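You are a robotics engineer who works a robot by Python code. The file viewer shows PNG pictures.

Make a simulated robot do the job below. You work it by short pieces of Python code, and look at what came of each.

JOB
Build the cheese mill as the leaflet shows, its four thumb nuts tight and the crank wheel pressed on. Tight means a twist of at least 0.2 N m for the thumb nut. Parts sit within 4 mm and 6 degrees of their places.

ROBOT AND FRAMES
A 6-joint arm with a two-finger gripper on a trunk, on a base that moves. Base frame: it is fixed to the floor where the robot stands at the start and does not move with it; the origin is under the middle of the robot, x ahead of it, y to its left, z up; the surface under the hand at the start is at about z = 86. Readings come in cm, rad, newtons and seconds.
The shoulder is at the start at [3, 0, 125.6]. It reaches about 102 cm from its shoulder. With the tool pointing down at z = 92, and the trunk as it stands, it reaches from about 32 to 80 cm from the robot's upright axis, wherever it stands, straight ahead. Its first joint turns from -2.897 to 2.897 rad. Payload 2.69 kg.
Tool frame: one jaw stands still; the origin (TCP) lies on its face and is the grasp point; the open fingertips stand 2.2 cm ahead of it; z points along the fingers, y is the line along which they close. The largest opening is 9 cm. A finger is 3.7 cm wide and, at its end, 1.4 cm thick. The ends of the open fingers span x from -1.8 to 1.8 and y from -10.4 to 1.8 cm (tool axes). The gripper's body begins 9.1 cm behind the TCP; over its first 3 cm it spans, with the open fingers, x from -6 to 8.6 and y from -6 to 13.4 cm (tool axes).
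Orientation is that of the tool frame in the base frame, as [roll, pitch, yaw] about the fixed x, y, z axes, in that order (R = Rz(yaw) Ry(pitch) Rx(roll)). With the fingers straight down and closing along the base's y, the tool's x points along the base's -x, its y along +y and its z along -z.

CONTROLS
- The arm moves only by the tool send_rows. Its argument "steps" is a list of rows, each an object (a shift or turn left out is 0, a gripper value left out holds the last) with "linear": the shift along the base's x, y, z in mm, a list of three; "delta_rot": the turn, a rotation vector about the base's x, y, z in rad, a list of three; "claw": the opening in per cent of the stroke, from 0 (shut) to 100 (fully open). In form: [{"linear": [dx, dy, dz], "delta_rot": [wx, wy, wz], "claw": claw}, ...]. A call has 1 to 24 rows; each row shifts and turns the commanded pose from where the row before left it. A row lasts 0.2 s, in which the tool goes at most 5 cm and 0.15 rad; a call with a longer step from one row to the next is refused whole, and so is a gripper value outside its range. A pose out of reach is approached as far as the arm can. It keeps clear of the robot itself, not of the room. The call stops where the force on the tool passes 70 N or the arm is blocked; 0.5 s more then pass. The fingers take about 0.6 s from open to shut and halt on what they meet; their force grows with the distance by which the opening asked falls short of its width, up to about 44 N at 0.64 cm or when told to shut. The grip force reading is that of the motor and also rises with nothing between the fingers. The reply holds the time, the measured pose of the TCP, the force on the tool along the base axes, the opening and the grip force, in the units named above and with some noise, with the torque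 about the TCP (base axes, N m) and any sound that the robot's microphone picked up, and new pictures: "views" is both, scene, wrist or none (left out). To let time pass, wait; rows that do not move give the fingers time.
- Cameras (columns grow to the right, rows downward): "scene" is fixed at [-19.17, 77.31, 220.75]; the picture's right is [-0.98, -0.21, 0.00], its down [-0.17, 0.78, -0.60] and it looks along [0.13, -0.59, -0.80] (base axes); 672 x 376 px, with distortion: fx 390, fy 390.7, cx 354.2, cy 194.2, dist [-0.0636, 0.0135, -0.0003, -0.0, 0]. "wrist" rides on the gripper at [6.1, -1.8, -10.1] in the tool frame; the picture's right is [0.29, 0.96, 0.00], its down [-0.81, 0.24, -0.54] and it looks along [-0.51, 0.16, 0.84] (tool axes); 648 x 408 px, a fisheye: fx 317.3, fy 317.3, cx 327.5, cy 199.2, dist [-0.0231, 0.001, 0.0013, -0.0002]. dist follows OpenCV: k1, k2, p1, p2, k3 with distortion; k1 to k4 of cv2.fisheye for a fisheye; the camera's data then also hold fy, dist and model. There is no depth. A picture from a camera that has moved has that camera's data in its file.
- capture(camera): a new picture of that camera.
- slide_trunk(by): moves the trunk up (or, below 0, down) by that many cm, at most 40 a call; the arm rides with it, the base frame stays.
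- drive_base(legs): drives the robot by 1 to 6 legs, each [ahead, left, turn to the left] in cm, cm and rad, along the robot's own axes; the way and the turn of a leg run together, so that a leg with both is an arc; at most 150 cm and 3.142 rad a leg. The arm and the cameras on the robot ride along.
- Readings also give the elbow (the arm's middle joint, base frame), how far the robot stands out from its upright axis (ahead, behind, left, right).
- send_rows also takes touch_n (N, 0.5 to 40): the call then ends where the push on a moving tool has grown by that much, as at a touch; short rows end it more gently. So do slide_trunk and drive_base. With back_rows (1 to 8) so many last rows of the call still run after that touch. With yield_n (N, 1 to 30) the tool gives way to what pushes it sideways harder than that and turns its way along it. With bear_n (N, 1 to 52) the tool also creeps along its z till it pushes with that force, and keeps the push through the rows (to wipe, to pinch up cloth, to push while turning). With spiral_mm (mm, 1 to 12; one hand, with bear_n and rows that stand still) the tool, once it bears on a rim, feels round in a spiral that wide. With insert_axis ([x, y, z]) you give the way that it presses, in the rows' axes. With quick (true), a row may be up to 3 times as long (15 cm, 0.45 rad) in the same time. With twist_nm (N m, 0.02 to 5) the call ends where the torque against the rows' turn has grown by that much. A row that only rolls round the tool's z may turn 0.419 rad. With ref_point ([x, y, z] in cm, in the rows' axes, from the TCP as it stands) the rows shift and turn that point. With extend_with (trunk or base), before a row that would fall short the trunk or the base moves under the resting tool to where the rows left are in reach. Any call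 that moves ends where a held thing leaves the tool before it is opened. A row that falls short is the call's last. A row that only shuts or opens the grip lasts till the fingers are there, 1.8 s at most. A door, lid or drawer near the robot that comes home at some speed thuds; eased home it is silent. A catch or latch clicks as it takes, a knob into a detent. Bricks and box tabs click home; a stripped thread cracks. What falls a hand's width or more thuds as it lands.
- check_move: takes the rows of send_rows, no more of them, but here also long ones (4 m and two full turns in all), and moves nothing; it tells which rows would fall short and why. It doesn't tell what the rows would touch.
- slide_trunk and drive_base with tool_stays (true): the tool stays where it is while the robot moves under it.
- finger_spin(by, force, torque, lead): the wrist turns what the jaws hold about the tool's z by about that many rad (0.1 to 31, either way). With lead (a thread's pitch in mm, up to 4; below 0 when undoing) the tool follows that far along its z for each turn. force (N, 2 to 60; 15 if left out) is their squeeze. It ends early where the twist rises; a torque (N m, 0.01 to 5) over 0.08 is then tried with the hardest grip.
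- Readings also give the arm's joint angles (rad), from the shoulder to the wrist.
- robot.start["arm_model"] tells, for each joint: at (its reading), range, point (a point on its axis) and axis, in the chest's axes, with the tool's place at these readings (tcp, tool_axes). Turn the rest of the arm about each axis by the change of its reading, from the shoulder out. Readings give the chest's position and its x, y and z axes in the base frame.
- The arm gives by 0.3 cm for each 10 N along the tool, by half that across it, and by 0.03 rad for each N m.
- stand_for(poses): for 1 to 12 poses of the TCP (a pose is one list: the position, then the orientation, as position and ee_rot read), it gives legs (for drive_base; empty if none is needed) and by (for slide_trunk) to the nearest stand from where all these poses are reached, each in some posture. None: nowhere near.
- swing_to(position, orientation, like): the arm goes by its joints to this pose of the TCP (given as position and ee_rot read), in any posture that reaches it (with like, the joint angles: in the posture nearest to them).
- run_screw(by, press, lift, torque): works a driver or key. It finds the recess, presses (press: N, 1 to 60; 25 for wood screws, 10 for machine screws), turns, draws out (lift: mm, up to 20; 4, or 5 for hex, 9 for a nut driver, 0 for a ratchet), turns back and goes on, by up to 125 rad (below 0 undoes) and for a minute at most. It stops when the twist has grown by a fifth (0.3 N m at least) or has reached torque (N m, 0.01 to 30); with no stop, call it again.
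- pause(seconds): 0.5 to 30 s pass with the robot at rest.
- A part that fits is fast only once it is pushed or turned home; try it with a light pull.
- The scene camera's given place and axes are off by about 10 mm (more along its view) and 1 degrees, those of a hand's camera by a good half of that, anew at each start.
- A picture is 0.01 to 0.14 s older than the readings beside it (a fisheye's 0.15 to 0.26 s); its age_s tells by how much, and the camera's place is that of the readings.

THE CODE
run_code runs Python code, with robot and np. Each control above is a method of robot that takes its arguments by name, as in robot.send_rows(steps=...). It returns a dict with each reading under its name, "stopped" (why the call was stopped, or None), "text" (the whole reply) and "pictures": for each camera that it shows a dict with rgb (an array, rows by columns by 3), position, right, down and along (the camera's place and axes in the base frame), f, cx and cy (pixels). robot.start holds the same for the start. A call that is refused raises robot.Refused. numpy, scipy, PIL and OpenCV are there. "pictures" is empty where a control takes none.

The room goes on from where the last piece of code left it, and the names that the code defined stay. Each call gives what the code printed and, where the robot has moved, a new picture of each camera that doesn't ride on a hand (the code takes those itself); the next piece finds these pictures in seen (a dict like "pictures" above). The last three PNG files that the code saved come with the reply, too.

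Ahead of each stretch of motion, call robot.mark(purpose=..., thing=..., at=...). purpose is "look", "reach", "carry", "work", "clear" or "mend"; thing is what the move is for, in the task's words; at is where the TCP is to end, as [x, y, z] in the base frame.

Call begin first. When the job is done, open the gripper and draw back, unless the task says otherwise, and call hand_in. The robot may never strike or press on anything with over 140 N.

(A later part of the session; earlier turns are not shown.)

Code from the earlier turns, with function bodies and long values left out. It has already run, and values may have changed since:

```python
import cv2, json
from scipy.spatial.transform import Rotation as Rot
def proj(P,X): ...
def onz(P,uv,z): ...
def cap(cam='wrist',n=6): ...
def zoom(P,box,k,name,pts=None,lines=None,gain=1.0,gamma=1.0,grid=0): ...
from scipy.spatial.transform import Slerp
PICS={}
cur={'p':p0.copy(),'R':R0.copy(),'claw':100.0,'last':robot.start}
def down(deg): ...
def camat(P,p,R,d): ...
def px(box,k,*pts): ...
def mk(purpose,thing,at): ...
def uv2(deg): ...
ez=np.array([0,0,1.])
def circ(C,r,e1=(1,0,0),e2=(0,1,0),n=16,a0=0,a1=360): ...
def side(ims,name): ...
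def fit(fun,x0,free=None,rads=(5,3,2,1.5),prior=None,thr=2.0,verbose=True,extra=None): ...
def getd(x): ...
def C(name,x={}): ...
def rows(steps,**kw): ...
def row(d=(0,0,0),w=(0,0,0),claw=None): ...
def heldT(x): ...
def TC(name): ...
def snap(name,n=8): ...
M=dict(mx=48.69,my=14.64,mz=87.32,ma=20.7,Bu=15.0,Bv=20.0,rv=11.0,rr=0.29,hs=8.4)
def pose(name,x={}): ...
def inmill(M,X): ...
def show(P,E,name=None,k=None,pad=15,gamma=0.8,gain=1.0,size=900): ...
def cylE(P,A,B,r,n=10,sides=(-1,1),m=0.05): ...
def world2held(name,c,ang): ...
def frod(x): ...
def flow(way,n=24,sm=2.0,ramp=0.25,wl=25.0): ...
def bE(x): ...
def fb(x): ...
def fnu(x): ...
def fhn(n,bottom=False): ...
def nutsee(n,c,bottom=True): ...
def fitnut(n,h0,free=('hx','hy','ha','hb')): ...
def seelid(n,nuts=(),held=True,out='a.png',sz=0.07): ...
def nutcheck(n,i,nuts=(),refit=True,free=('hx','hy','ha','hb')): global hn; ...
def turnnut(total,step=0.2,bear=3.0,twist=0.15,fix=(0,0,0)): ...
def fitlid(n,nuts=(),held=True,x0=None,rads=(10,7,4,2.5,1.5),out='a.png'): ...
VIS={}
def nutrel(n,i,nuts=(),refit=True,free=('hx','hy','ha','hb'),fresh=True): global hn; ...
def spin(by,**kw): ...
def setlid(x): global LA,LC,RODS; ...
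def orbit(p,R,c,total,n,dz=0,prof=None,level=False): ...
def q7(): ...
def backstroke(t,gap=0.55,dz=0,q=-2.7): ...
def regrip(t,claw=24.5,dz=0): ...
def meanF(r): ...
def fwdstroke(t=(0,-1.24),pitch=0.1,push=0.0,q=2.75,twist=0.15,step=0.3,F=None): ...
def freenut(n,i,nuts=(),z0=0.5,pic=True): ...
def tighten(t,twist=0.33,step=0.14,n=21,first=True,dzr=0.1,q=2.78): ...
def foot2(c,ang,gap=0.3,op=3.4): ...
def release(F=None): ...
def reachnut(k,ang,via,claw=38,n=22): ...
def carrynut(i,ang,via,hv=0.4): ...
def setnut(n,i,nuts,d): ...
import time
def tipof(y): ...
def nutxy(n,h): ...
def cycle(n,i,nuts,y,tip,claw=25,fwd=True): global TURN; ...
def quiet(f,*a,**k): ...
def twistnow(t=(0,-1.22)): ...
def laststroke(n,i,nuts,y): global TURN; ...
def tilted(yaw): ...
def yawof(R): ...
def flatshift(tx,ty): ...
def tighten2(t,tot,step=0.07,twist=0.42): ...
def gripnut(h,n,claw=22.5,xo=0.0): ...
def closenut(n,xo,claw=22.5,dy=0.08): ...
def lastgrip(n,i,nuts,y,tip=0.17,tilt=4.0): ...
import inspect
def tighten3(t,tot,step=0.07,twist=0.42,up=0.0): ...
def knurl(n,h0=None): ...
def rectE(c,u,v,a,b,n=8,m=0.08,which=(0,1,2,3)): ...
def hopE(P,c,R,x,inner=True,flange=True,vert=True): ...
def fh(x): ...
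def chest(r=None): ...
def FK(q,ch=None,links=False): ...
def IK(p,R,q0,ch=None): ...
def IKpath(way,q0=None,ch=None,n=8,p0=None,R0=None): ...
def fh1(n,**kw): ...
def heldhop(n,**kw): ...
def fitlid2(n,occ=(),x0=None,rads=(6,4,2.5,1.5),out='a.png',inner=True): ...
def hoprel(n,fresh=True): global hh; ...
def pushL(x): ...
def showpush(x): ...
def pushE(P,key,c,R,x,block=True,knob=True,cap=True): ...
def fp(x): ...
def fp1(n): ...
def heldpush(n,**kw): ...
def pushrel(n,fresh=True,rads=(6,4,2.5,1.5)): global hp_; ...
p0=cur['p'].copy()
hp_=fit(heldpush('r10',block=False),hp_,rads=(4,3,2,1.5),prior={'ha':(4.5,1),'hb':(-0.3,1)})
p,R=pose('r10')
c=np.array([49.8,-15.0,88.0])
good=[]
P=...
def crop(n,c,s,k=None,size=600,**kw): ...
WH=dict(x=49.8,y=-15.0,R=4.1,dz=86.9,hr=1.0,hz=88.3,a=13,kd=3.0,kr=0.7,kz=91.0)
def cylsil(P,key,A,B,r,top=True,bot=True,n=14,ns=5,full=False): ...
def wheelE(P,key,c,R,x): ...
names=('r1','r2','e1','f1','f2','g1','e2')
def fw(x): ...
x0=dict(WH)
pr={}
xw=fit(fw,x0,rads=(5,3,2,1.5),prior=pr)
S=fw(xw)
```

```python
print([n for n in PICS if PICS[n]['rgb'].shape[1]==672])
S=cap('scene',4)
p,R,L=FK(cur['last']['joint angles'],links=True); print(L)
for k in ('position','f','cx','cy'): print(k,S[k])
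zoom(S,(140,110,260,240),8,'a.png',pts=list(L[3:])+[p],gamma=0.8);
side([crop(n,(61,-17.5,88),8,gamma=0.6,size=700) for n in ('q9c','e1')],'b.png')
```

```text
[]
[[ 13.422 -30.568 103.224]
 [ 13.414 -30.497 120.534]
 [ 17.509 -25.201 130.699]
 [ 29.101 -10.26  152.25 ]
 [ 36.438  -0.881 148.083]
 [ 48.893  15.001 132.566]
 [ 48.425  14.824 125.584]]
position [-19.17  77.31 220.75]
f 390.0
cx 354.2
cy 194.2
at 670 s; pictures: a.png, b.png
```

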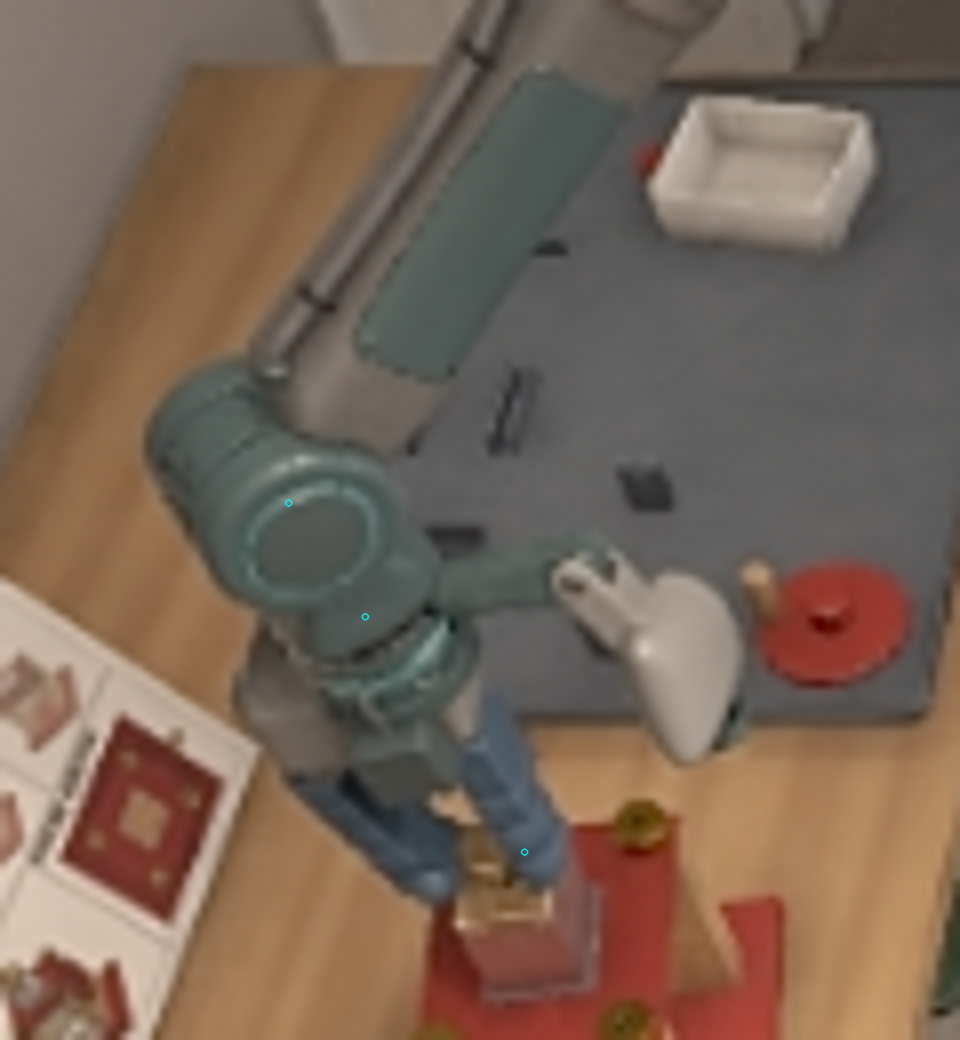

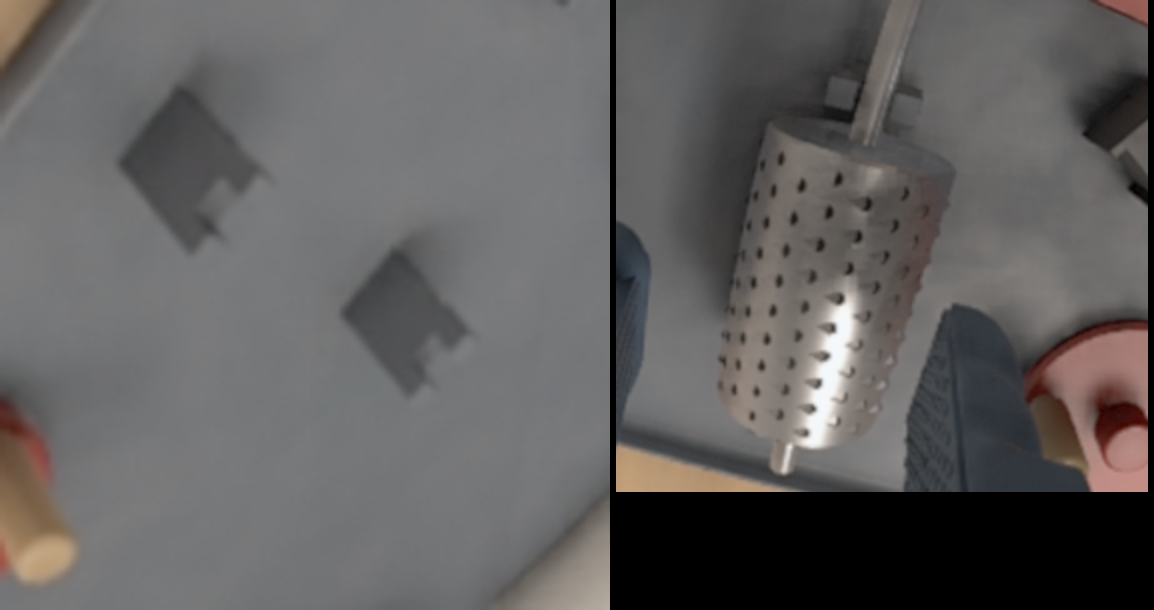

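```python
P=C('q9c'); c=np.array([61,-17.5,88]); q=proj(P,c[None])[0]; D=np.linalg.norm(c-P['position']); h=int(8*317/D); box=(int(q[0])-h,int(q[1])-h); k=max(1,int(700/2/h)); print(box,k)
for b,t in (((180,87),(270,178)),((120,163),(192,252)),((397,250),(472,335))):
    B=onz(P,px(box,k,b),86.33)[0]; zs=np.linspace(86.33,93,200); uv=proj(P,np.c_[np.full(200,B[0]),np.full(200,B[1]),zs]); i=np.argmin(np.linalg.norm(uv-px(box,k,t)[0],axis=1)); print(B,zs[i])
u,v=uv2(20.45); SH=np.array([48.57,14.63,95.9])-u*0.1
RH=np.c_[ez,u,v]; print(np.linalg.det(RH))
wp=np.array([49.56,-14.81,89.1])+uv2(12.2)[1]*1.1
Rm=Slerp([0,1],Rot.from_matrix(np.array([down(12.2),RH])))
print(np.degrees(Rot.from_matrix(RH@down(12.2).T).magnitude()),Rot.from_matrix(RH@down(12.2).T).as_rotvec())
pf=SH-v*9.5+u*1.1
qs=IKpath([(wp+ez*8,down(12.2)),(wp,down(12.2)),(wp+ez*8,down(12.2)),((wp+pf)/2+ez*8-v*3,Rm(0.5).as_matrix()),(pf-v*5+ez*1,RH),(pf,RH)],n=16)
p,R,L=FK(qs[-1],links=True); print(L)
def axis6(q):
    q2=np.array(q); q2[5]+=0.01; return Rot.from_matrix(FK(q2)[1]@FK(q)[1].T).as_rotvec()/0.01
print(axis6(qs[-1]))
```

```text
(457, 162) 5
[ 61.791 -10.16   86.33 ] 90.21804020100502
[ 59.589 -10.624  86.33 ] 89.84934673366834
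[ 64.003 -20.337  86.33 ] 90.05045226130653
0.9999999999999999
115.35678581165128 [ 0.808  1.478 -1.102]
[ 49.3 -13.7  97.1] [-0.43  0.49  0.    2.29  0.01  0.36  0.21] err 0.0 min|q6| 0.36 
[ 49.3 -13.7  89.1] [-0.44  0.7   0.    2.27  0.02  0.18  0.2 ] err 0.0 min|q6| 0.18 
[ 49.3 -13.7  97.1] [-0.43  0.49  0.    2.29  0.01  0.36  0.21] err 0.0 min|q6| 0.19 
[ 52.1  -6.6 100.5] [-0.22  0.75  0.    1.88  0.76  1.16  0.04] err 0.0 min|q6| 0.42 
[54.6  1.4 96.9] [-0.19  1.17  0.    1.77  1.41  1.61  0.2 ] err 0.0 min|q6| 1.19 
[52.8  6.1 95.9] [-0.29  1.19  0.    1.77  1.51  1.59  0.18] err 0.0 min|q6| 1.59 
[[ 13.422 -30.568 103.224]
 [ 13.416 -30.495 120.534]
 [ 24.225 -27.218 125.07 ]
 [ 50.858 -19.173 131.998]
 [ 56.681 -17.466 120.937]
 [ 61.141 -16.222  95.903]
 [ 58.7    -9.662  95.905]]
[0.921 0.344 0.182]
at 670 s; pictures: none, as the robot has not moved
```

```python
c=SH-v*8.0
good=[]
for n in PICS:
    try:
        P=C(n); q=proj(P,c[None])[0]; D=np.linalg.norm(c-P['position']); m=inmill(M,P['position'][None])[0]
        if 10<q[0]<638 and 8<q[1]<400 and (c-P['position'])@P['along']>0 and m[1]<-7.5 and D<60: good.append((n,np.round(q),np.round(m,1),round(D,1)))
    except Exception as e: pass
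for g in good: print(g)
side([crop(n,c,2.6,gamma=0.7,size=450) for n in ('r4','r10','q11c','q12')],'a.png'); side([crop(n,c,7,gamma=0.7,size=700) for n in ('r1','r2')],'b.png')
```

```text
('w0', array([558., 243.]), array([-26.9, -39.4,  35.7]), np.float64(49.5))
('w1', array([457.,  87.]), array([ -5.6, -18.5,  34.2]), np.float64(28.5))
('c0', array([574., 221.]), array([ -7.9, -38.8,  30. ]), np.float64(38.6))
('m3', array([322.,  58.]), array([ 1.6, -8.6, 26.5]), np.float64(18.2))
('m4', array([322.,  58.]), array([ 1.6, -8.6, 26.5]), np.float64(18.2))
('m5', array([323.,  57.]), array([ 1.6, -8.7, 26.3]), np.float64(18.0))
('m6', array([325.,  56.]), array([ 1.6, -8.5, 26.2]), np.float64(17.9))
('m22', array([287.,  61.]), array([ -0.1, -10.9,  25.5]), np.float64(17.4))
('r1', array([608., 352.]), array([-21.2, -47.2,  18.3]), np.float64(45.7))
('r2', array([622., 376.]), array([-21.2, -47.8,  14.1]), np.float64(45.5))
at 670 s; pictures: a.png, b.png
```

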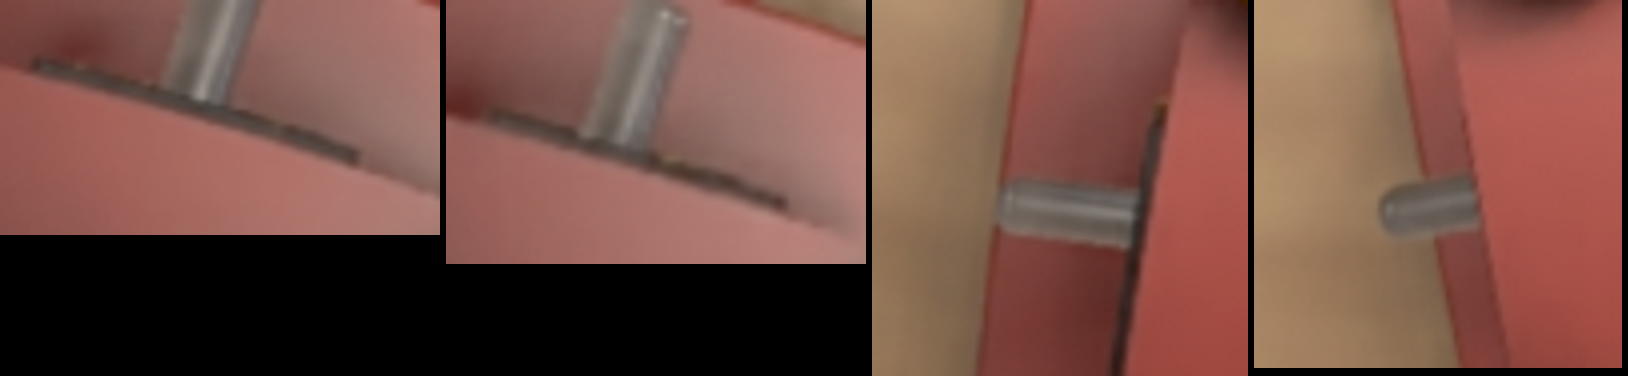

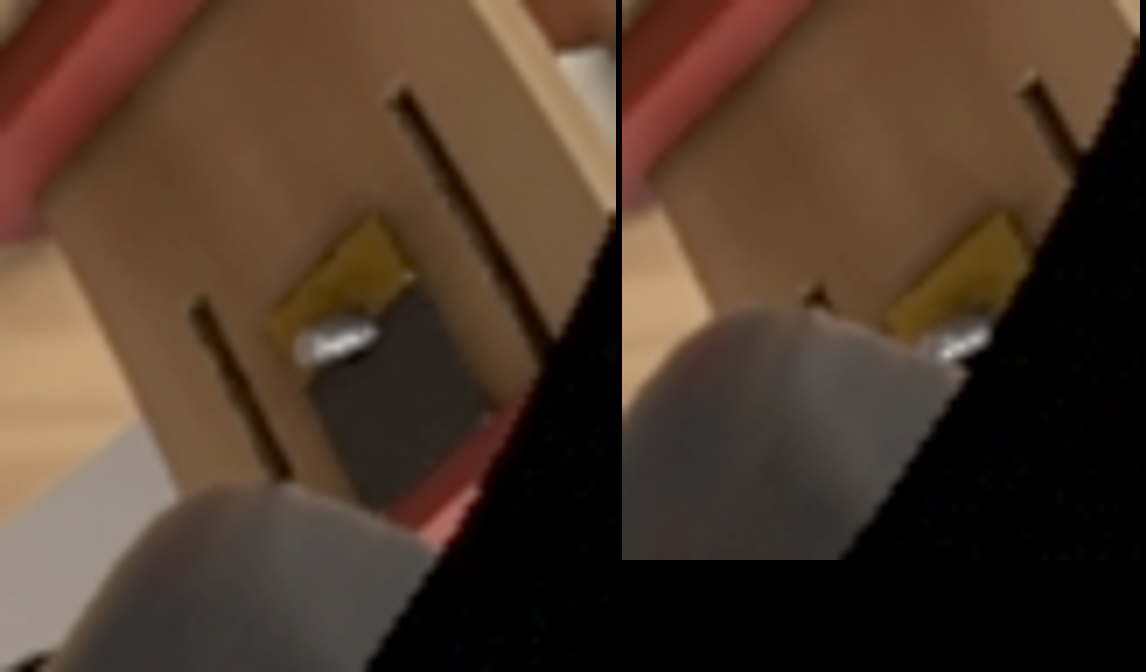

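```python
WH={k:xw[k] for k in WH}; WH.update(R=4.15,dz=86.85)
R=cur['R']; ty=R[:,1]; mk('clear','pusher',cur['p']+ez*3)
r=rows([row(ty*0.05,claw=38),row(ty*0.25+ez*0.1,claw=42),row(ez*1.2)])
p=cur['p'].copy(); u,v=uv2(12.2); gp=np.array([49.62,-14.75,89.05])+v*(1.09+0.5)
st,pp=flow([(p+ez*2.3,down(108),42),(p+[0.6,-7,2.6],down(90),42),(gp+[0,2.5,11],down(22),37),(gp+ez*6,down(12.2),37),(gp+ez*3.0,down(12.2),37)],20,sm=1.3,ramp=(0.08,0.25),wl=16)
print(robot.check_move(steps=st)['text']); print(pp[:5])
mk('reach','crank wheel',gp); r=rows(st+[row(),row()]); P=snap('s1')
def fw1(n):
    def f(x):
        P=C(n); P['occ']=None; u,v=uv2(x['a']); return [(P,wheelE(P,('wh',n),np.array([x['x'],x['y'],x['z']]),np.c_[u,v,ez],x))]
    return f
x=fit(fw1('s1'),dict(WH,x=49.62,y=-14.75,z=86.33),['x','y','z','a'],rads=(6,4,2,1.5),prior={'z':(86.33,0.08)})
side([show(*fw1('s1')(x)[0],size=800,gamma=0.7),zoom(P,(0,0,648,408),2,None,gamma=0.7)],'a.png'); p,R=pose('s1'); tt=R.T@(np.array([x['x'],x['y'],x['z']])-p); print(tt,yawof(R))
```

```text
t 671.3 p [47.26, 13.97, 110.09] rot [3.067, 0.0, -1.205] F [1.1, 0.5, -0.3] T [0.01, 0.0, 0.02] w 3.8 ff 0.0 stop None
    joints allow a turn about the tool's z of: [4.014, -1.92]
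    tool [ 47.274  13.976 109.991]
flow max step 2.3 max turn 0.126
every row is in reach
[[ 47.274  13.976 109.991]
 [ 47.284  13.856 110.959]
 [ 47.378  12.762 112.193]
 [ 47.561  10.623 112.433]
 [ 47.755   8.355 112.472]]
t 675.8 p [49.29, -13.03, 92.09] rot [-3.139, -0.001, -2.927] F [-0.7, -0.1, -0.6] T [0.05, 0.01, 0.0] w 3.29 ff 0.0 stop None
    mean force: [-0.1, 0.01, -0.39] | joints allow a turn about the tool's z of: [2.793, -3.142]
    tool [ 49.382 -12.998  92.034]
x=49.591(0.01) y=-15.017(0.01) z=86.441(0.02) a=12.978(0.19) | n [73] med 0.31
[ 0.223 -2.008  5.596] 12.30094208472695
at 676 s; pictures: scene, a.png
```

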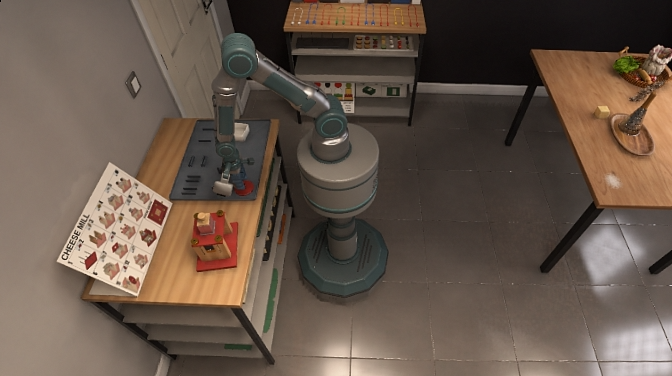

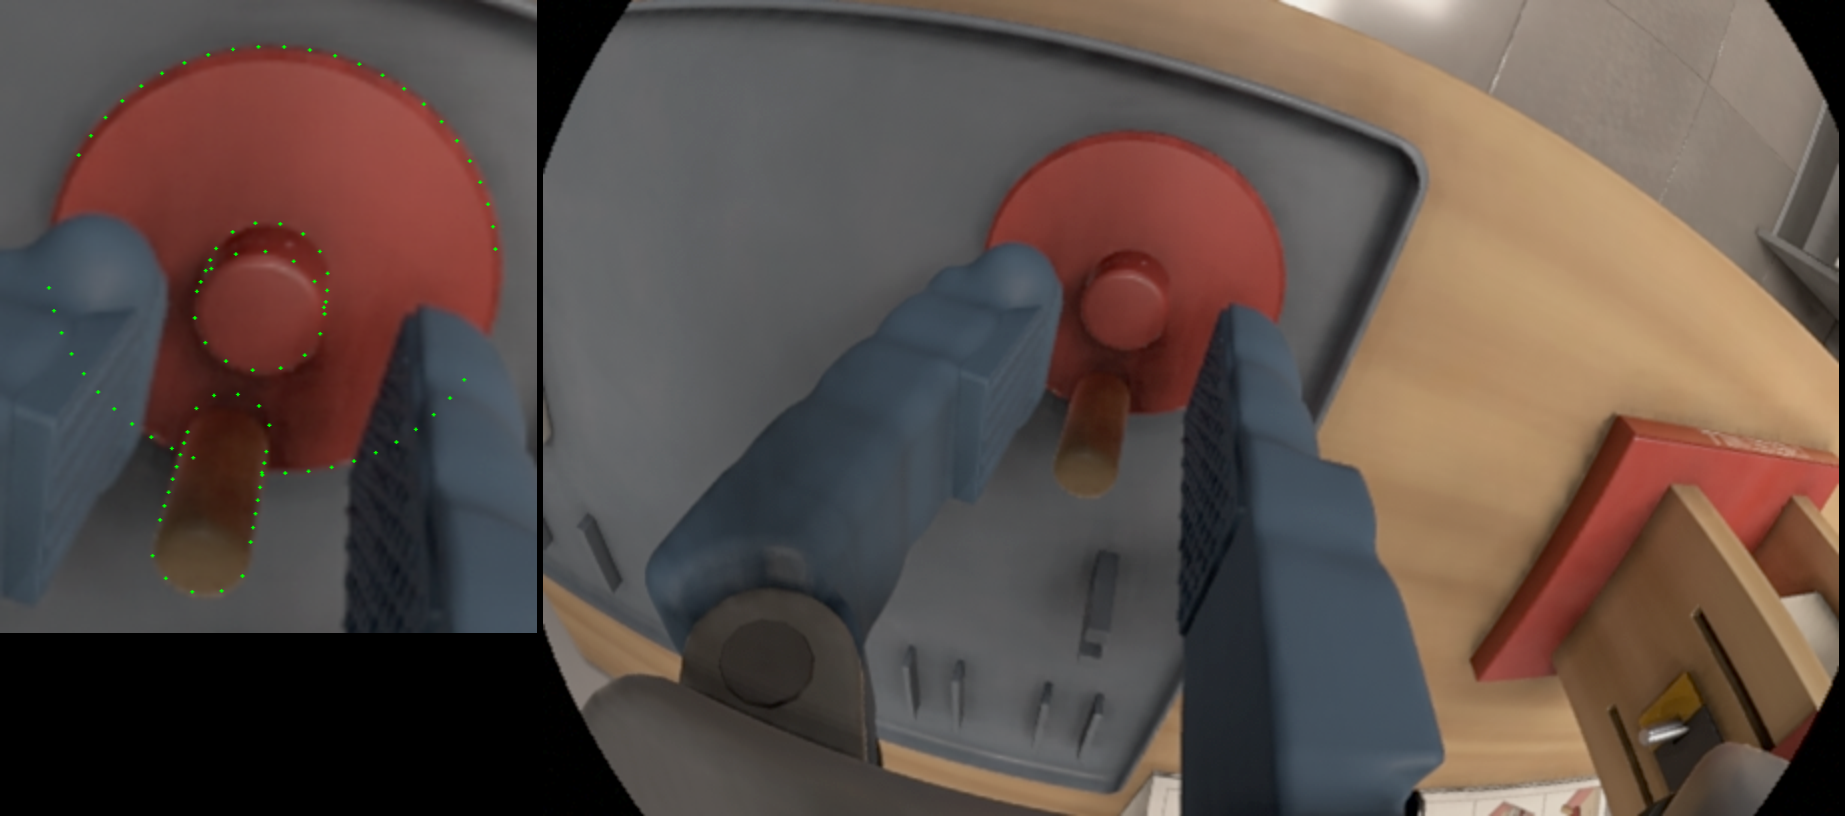

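```python
def wheelE(P,key,c,R,x,under=True):
    "c: centre of the underside; R columns: toward handle, side, up"
    u,v,w=R.T; z=lambda k:x[k]-86.33; k=c+u*x['kd']
    E=cylsil(P,(key,0),c+w*0.04,c+w*(z('dz')-0.03),x['R'],n=24,ns=0,full=True,bot=under)+cylsil(P,(key,1),c+w*z('dz'),c+w*(z('hz')-0.04),x['hr'],n=7,ns=3,full=True)+cylsil(P,(key,2),k+w*z('dz'),k+w*(z('kz')-0.04),x['kr'],n=5,ns=8)
    P['occ']=list(P.get('occ') or [])+[(k+w*(z('dz')+z('kz'))/2,R,(x['kr']*0.68,x['kr']*0.68,(z('kz')-z('dz'))/2-0.1)),(c+w*(z('dz')+z('hz'))/2,R,(x['hr']*0.68,x['hr']*0.68,(z('hz')-z('dz'))/2-0.1))]
    return E
names=('s1','r1','r2','e1','e2')
x0=dict(WH,x=49.6,y=-14.95,dz=87.0,hz=88.42,kz=91.0,R=4.12,a=12.8); pr={}
for n in names:
    for k in 'xyz': x0[n+'_'+k]=0; pr[n+'_'+k]=(0,0.1)
xw=fit(fw,x0,[k for k in x0 if k not in('dz','R')],rads=(3,2,1.5),prior=pr)
xw=fit(fw,xw,rads=(1.5,1.2,1.0),prior=pr)
S=fw(xw); side([show(P,E,size=900,gamma=0.7) for P,E in (S[0],S[3])],'a.png')
```

```text
x=49.451(0.05) y=-14.865(0.05) hr=1.059(0.00) hz=88.640(0.01) a=12.426(0.13) kd=3.225(0.01) kr=0.777(0.00) kz=90.951(0.02) s1_x=-0.045(0.05) s1_y=0.142(0.05) s1_z=-0.173(0.02) r1_x=-0.146(0.05) r1_y=0.031(0.05) r1_z=0.102(0.03) r2_x=-0.156(0.05) r2_y=0.080(0.05) r2_z=0.001(0.03) e1_x=0.109(0.05) e1_y=-0.148(0.05) e1_z=0.386(0.03) e2_x=0.239(0.05) e2_y=-0.104(0.05) e2_z=0.231(0.02) | n [99, 103, 95, 83, 69] med 0.24
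x=49.472(0.05) y=-14.955(0.05) R=4.075(0.01) dz=87.013(0.02) hr=1.053(0.01) hz=88.637(0.02) a=12.403(0.13) kd=3.207(0.01) kr=0.771(0.01) kz=90.918(0.03) s1_x=0.046(0.05) s1_y=0.066(0.05) s1_z=-0.313(0.04) r1_x=-0.098(0.05) r1_y=0.073(0.06) r1_z=-0.005(0.05) r2_x=-0.108(0.05) r2_y=0.135(0.06) r2_z=-0.084(0.04) e1_x=0.018(0.05) e1_y=-0.162(0.05) e1_z=0.231(0.05) e2_x=0.143(0.05) e2_y=-0.113(0.05) e2_z=0.123(0.04) | n [89, 93, 92, 82, 62] med 0.22
at 676 s; pictures: a.png
```

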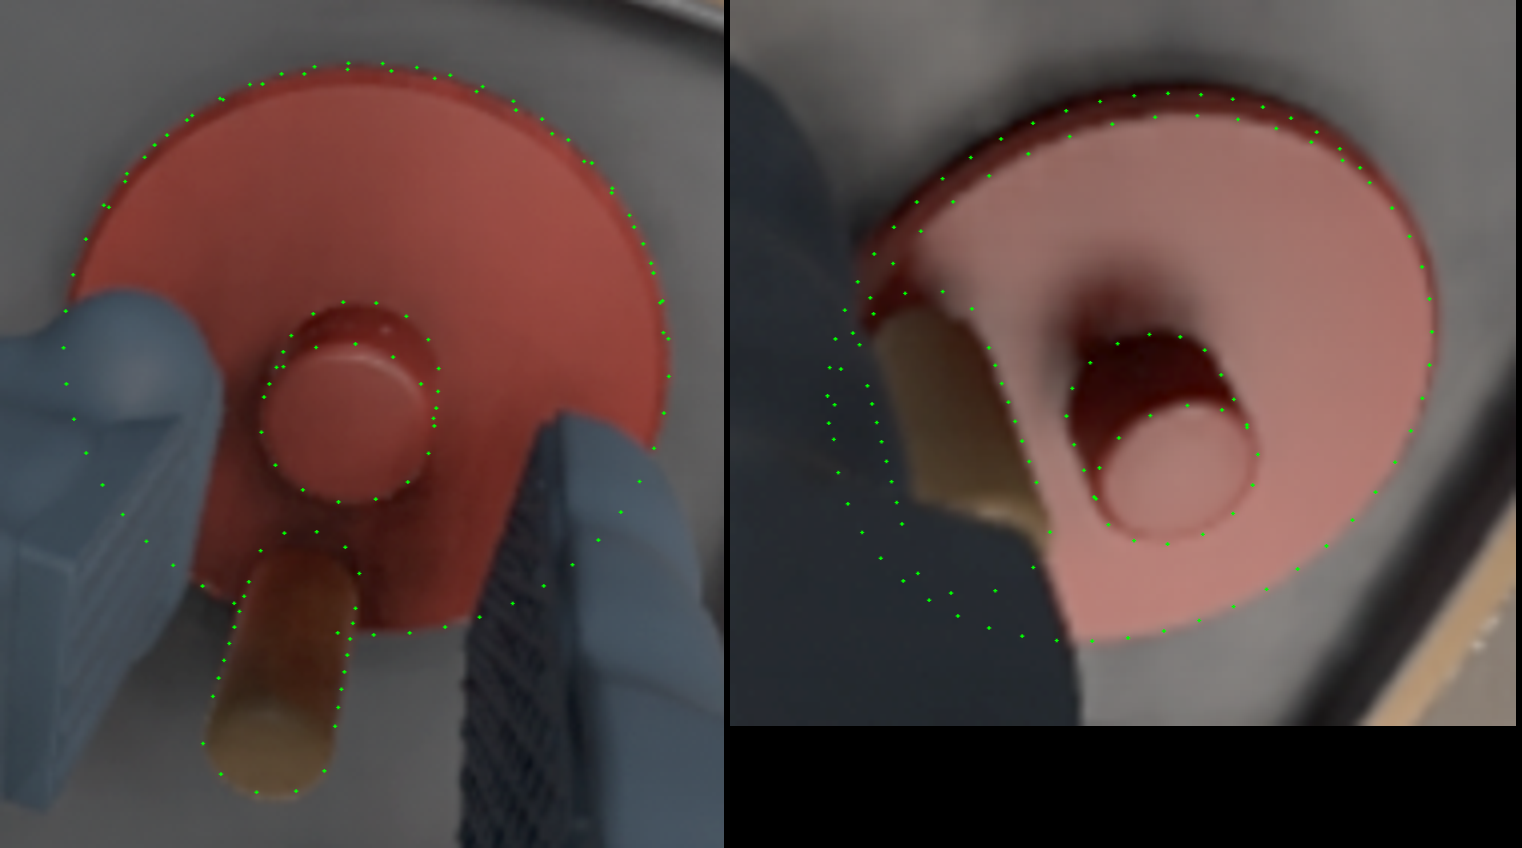

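```python
def wheelE(P,key,c,R,x,under=True):
    "c: centre of the underside; R columns: toward handle, side, up"
    u,v,w=R.T; z=lambda k:x[k]-86.33; k=c+u*x['kd']
    A=c+w*0.04; B=c+w*(z('dz')-0.03); d=P['position']-B; az=VIS.setdefault((key,'azz'),np.degrees(np.arctan2(d@v,d@u)))
    E=[circ(B,x['R'],u,v,26,az+100,az+260),circ(B,x['R']-x.get('fl',0.0),u,v,14,az-45,az+45)]+([circ(A,x['R'],u,v,24,az-65,az+65)] if under else [])
    E+=cylsil(P,(key,1),c+w*z('dz'),c+w*(z('hz')-0.04),x['hr'],n=7,ns=3)+cylsil(P,(key,2),k+w*z('dz'),k+w*(z('kz')-0.04),x['kr'],n=6,ns=8,bot=False)
    P['occ']=list(P.get('occ') or [])+[(k+w*(z('dz')+z('kz'))/2,R,(x['kr']*0.68,x['kr']*0.68,(z('kz')-z('dz'))/2-0.1)),(c+w*(z('dz')+z('hz'))/2,R,(x['hr']*0.68,x['hr']*0.68,(z('hz')-z('dz'))/2-0.1))]
    return E
x0=dict(WH,x=49.62,y=-14.95,dz=87.1,hz=88.5,kz=91.0,R=4.17,a=12.8,fl=0.1); pr={'fl':(0.08,0.04)}
for n in names:
    for k in 'xyz': x0[n+'_'+k]=0; pr[n+'_'+k]=(0,0.08)
xw=fit(fw,x0,[k for k in x0 if k not in('dz','R','fl')],rads=(3,2,1.5),prior=pr)
xw=fit(fw,xw,rads=(1.5,1.2,1.0),prior=pr)
S=fw(xw); side([show(P,E,size=800,gamma=0.7) for P,E in (S[0],S[3],S[1])],'a.png')
```

```text
x=49.554(0.04) y=-14.814(0.04) hr=1.083(0.00) hz=88.716(0.01) a=12.602(0.15) kd=3.226(0.01) kr=0.783(0.01) kz=91.149(0.02) s1_x=-0.075(0.04) s1_y=0.170(0.04) s1_z=0.179(0.02) r1_x=-0.100(0.04) r1_y=-0.074(0.05) r1_z=0.231(0.04) r2_x=-0.136(0.04) r2_y=-0.138(0.05) r2_z=0.216(0.03) e1_x=0.043(0.04) e1_y=0.031(0.04) e1_z=0.268(0.04) e2_x=0.269(0.04) e2_y=0.012(0.04) e2_z=0.295(0.03) | n [83, 95, 91, 79, 61] med 0.25
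x=49.599(0.04) y=-14.986(0.04) R=4.094(0.01) dz=87.050(0.02) hr=1.055(0.01) hz=88.698(0.02) a=12.612(0.14) kd=3.192(0.01) kr=0.775(0.01) kz=91.067(0.03) fl=0.157(0.01) s1_x=0.079(0.04) s1_y=0.024(0.04) s1_z=-0.080(0.04) r1_x=-0.015(0.04) r1_y=-0.025(0.05) r1_z=0.077(0.04) r2_x=-0.027(0.04) r2_y=0.010(0.05) r2_z=0.001(0.03) e1_x=-0.107(0.04) e1_y=-0.017(0.04) e1_z=-0.008(0.04) e2_x=0.071(0.04) e2_y=0.008(0.04) e2_z=0.022(0.03) | n [76, 96, 91, 78, 61] med 0.17
at 676 s; pictures: a.png
```

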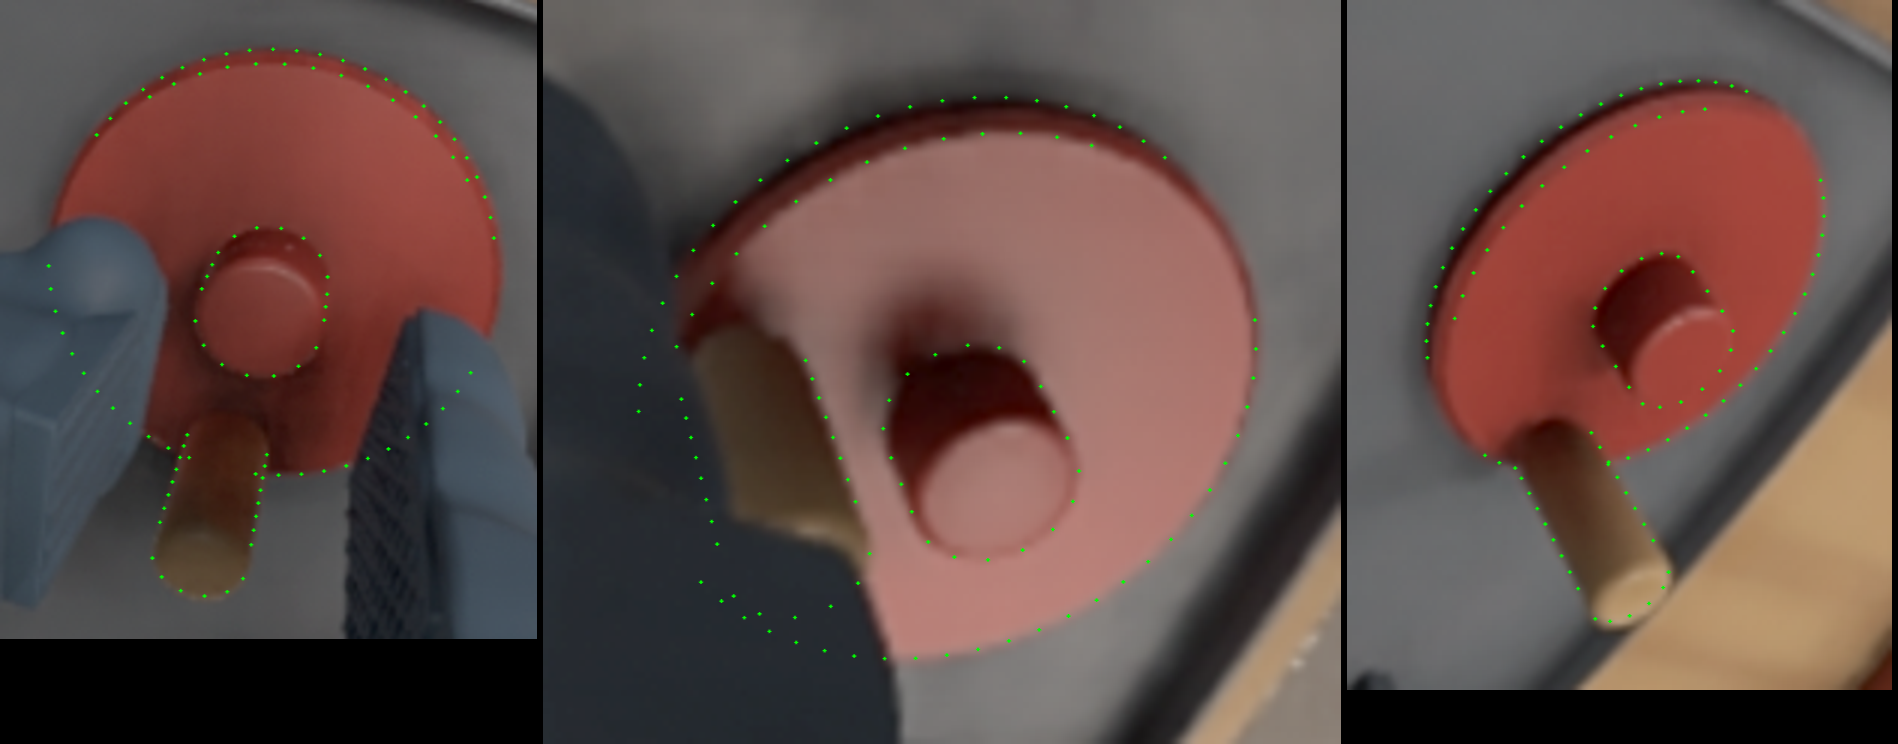

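```python
WH={k:xw[k] for k in list(WH)+['fl']}
x=fit(fw1('s1'),dict(WH,z=86.35),['x','y','z','a'],rads=(3,2,1.5)); p,R=pose('s1'); tt=R.T@(np.array([x['x'],x['y'],x['z']])-p); print(tt)
R=cur['R']; d=R@[tt[0],tt[1]+1.07+0.35,0]; D=tt[2]-0.72-2.2; print(d,D)
r=rows([row(d*0.4-ez*D*0.15),row(d*0.45-ez*D*0.18),row(d*0.15-ez*D*0.18),row(-ez*D*0.18),row(-ez*D*0.17)]+[row(-ez*0.15)]*6,touch_n=2.5)
time.sleep(0.3); P=snap('s2'); x=fit(fw1('s2'),x,['x','y','z','a'],rads=(4,3,2,1.5)); p,R=pose('s2'); tt=R.T@(np.array([x['x'],x['y'],x['z']])-p); print(tt)
side([show(*fw1('s2')(x)[0],size=800,gamma=0.7),zoom(P,(0,0,648,408),2,None,gamma=0.7)],'a.png')
```

```text
x=49.516(0.01) y=-15.007(0.01) z=86.419(0.02) a=12.445(0.17) | n [85] med 0.21
[ 0.294 -1.982  5.618]
[-0.167 -0.612  0.001] 2.6977000530419364
t 678.2 p [48.99, -13.61, 89.43] rot [-3.139, -0.001, -2.927] F [-0.5, 0.6, 0.9] T [0.04, -0.01, 0.0] w 3.29 ff 0.0 stop stopped in row 9: the force on the tool changed by as much as was asked; the commanded pose now lies on the row's line, as far along as the tool got
    joints allow a turn about the tool's z of: [2.793, -3.316] | stopped in row 9: the force on the tool changed by as much as was asked; the commanded pose now lies on the row's line, as far along as the tool got
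    tool [ 49.052 -13.687  89.388]
x=49.522(0.01) y=-14.965(0.01) z=86.455(0.02) a=12.391(0.17) | n [83] med 0.29
[-0.19  -1.344  2.935]
at 678 s; pictures: scene, a.png
```

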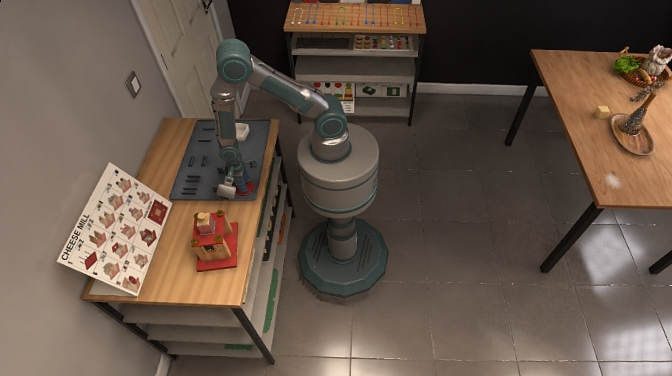

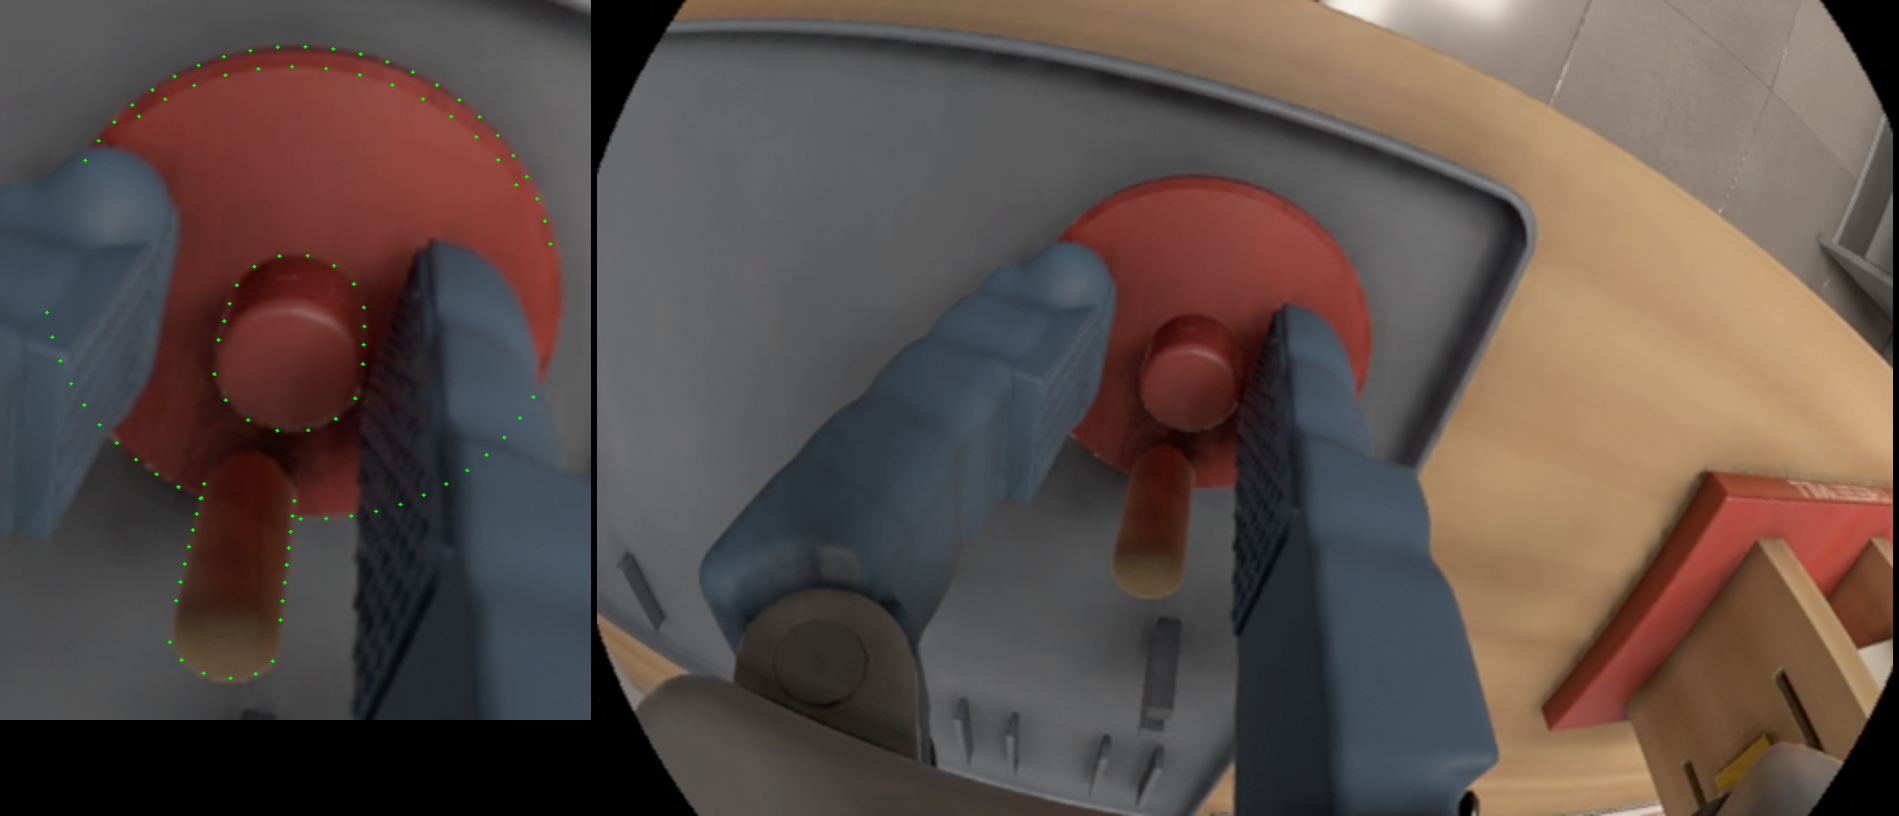

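```python
R=cur['R']
r=rows([row(R@[-0.08,-0.2,0]+ez*0.02,claw=27),row(claw=19),row(),row(ez*0.3),row(ez*0.6),row(),row()])
P=snap('s3')
def heldwh(n,**kw):
    def f(x):
        T=TC(n); T['occ']=None; t,Rh=heldT(x); return [(T,wheelE(T,('hw',),t,Rh,WH,**kw))]
    return f
hw=fit(heldwh('s3'),dict(hx=-0.1,hy=-1.05,hz=2.95,ha=0,hb=0,hc=0),rads=(5,3,2,1.5))
side([show(*heldwh('s3')(hw)[0],size=800,gamma=0.7),zoom(P,(0,0,648,408),2,None,gamma=0.7)],'a.png')
```

```text
t 679.6 p [49.3, -13.97, 90.3] rot [3.141, -0.004, -2.926] F [0.1, 0.6, -1.3] T [0.0, 0.0, 0.0] w 2.04 ff 21.0 stop None
    mean force: [0.05, -0.28, -1.41] | joints allow a turn about the tool's z of: [2.793, -3.142]
    tool [ 49.275 -13.905  90.279]
hx=-0.134(0.01) hy=-1.117(0.01) hz=2.944(0.02) ha=1.964(0.34) hb=0.924(0.28) hc=0.470(0.32) | n [73] med 0.3
at 680 s; pictures: scene, a.png
```

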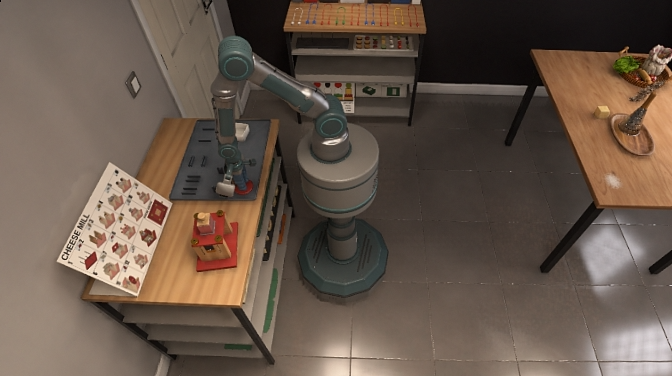

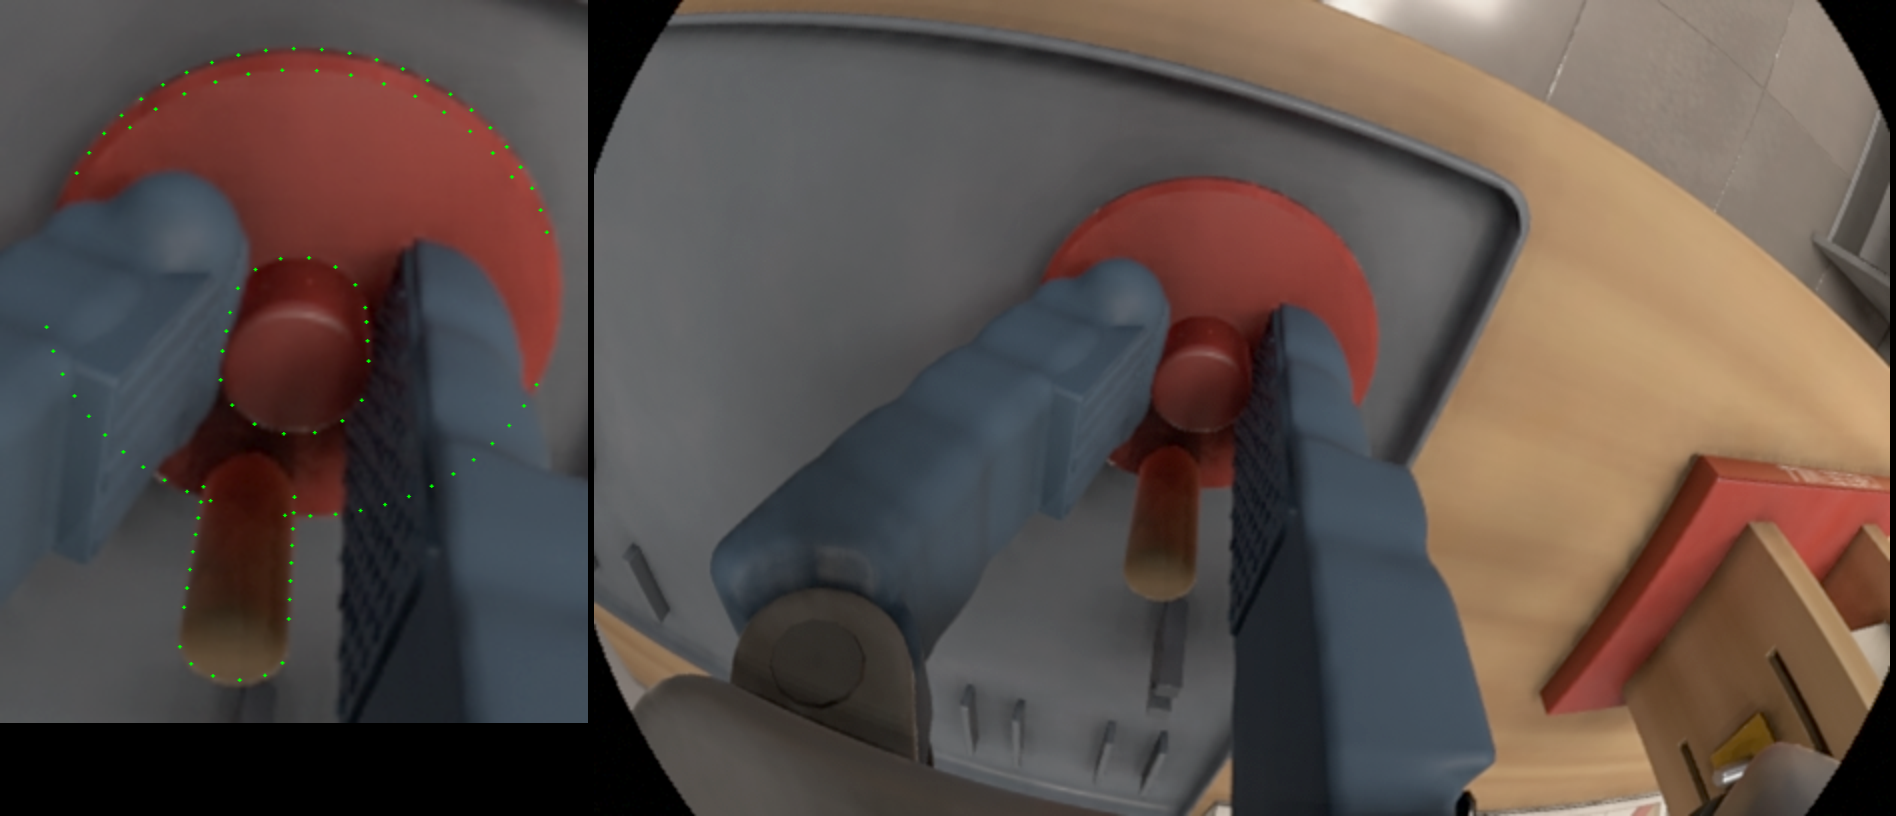

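```python
hb0=fit(heldwh('s2'),dict(hx=-0.19,hy=-1.34,hz=2.93,ha=0,hb=0,hc=0),rads=(5,3,2,1.5)); p,R=pose('s2'); print('true tilt in s2',world2held('s2',np.array([49.52,-14.97,86.4]),12.4))
u,v=uv2(20.45); RH=np.c_[ez,u,v]; tw=np.array([hw['hx'],hw['hy'],hw['hz']])
pf=SH-v*8.85-RH@tw   # underside at the shaft's tip
Rm=Slerp([0,1],Rot.from_matrix(np.array([cur['R'],RH])))
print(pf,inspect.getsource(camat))
for fr,dv,dz,du in ((0.68,-6,2.0,-1.0),(0.7,-6,1.0,-1.0),(0.62,-6,1.5,-1.5)):
    Rq=Rm(fr).as_matrix(); pq=pf+v*dv+ez*dz+u*du; Q=camat(PICS['s3'],pq,Rq,getd({}))
    rim=pq+(Rq@(tw[:,None]+np.array([4.1*np.cos(np.linspace(0,6.28,40)),4.1*np.sin(np.linspace(0,6.28,40)),np.zeros(40)]))).T
    uvr=proj(Q,rim); s=proj(Q,np.array([SH-v*8.85,SH-v*6.8]))
    print(fr,pq,'pitch',np.degrees(np.arcsin(-Rq[2,2])).round(),'shaft px',s.round(),'dist outside rim px',[round(-cv2.pointPolygonTest(uvr.astype(np.float32),tuple(map(float,q)),True)) for q in s],'lowest rim',rim[:,2].min().round(1),'max v',((rim-SH)@v).max().round(1))
```

```text
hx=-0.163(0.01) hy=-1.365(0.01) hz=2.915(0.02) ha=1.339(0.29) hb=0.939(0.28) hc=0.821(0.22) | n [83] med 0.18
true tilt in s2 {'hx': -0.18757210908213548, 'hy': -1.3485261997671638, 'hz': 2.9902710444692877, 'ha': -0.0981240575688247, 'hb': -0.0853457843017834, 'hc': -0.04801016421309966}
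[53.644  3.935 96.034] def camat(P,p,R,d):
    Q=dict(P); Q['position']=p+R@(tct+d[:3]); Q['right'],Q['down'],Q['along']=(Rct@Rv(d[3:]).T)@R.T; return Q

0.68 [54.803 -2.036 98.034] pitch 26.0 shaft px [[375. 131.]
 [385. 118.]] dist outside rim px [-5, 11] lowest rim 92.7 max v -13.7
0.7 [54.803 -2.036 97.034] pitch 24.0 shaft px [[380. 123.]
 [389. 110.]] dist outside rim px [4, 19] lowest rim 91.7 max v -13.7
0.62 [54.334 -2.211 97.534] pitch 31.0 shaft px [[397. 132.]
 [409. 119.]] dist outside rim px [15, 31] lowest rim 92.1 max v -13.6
at 680 s; pictures: none, as the robot has not moved
```

```python
WB=dict(hx=hb0['hx']+0.188,hy=hb0['hy']+1.349,hz=hb0['hz']-2.95,ha=hb0['ha']+0.1,hb=hb0['hb']+0.09,hc=hb0['hc'])
p=cur['p'].copy(); Rq=Rm(0.62).as_matrix(); pq=pf-v*6+ez*1.7-u*1.3
st,pp=flow([(p+[0.2,0.3,5.0],Rm(0.06).as_matrix()),(p*0.55+pq*0.45+ez*4.6,Rm(0.3).as_matrix()),(pq,Rq)],17,sm=1.5,ramp=(0.2,0.3),wl=16)
print(robot.check_move(steps=st)['text'])
mk('carry','crank wheel',pf+v*1.6); r=rows(st+[row(),row()]); P=snap('s4')
hw=fit(heldwh('s4'),hw,rads=(4,3,2,1.5))
side([show(*heldwh('s4')(hw)[0],size=700,gamma=0.7),zoom(P,(0,0,648,408),2,None,gamma=0.7)],'a.png')
```

```text
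flow max step 1.52 max turn 0.107
every row is in reach
t 683.5 p [54.54, -2.15, 97.87] rot [2.651, -0.935, 2.853] F [-0.2, 0.5, -1.6] T [0.02, -0.03, 0.04] w 2.04 ff 20.9 stop None
    mean force: [-0.24, -0.12, -1.59] | joints allow a turn about the tool's z of: [2.793, -2.967]
    tool [54.59  -2.146 97.798]
hx=-0.063(0.01) hy=-1.111(0.01) hz=2.785(0.02) ha=2.387(0.29) hb=2.320(0.25) hc=0.408(0.21) | n [74] med 0.19
at 684 s; pictures: scene, a.png
```

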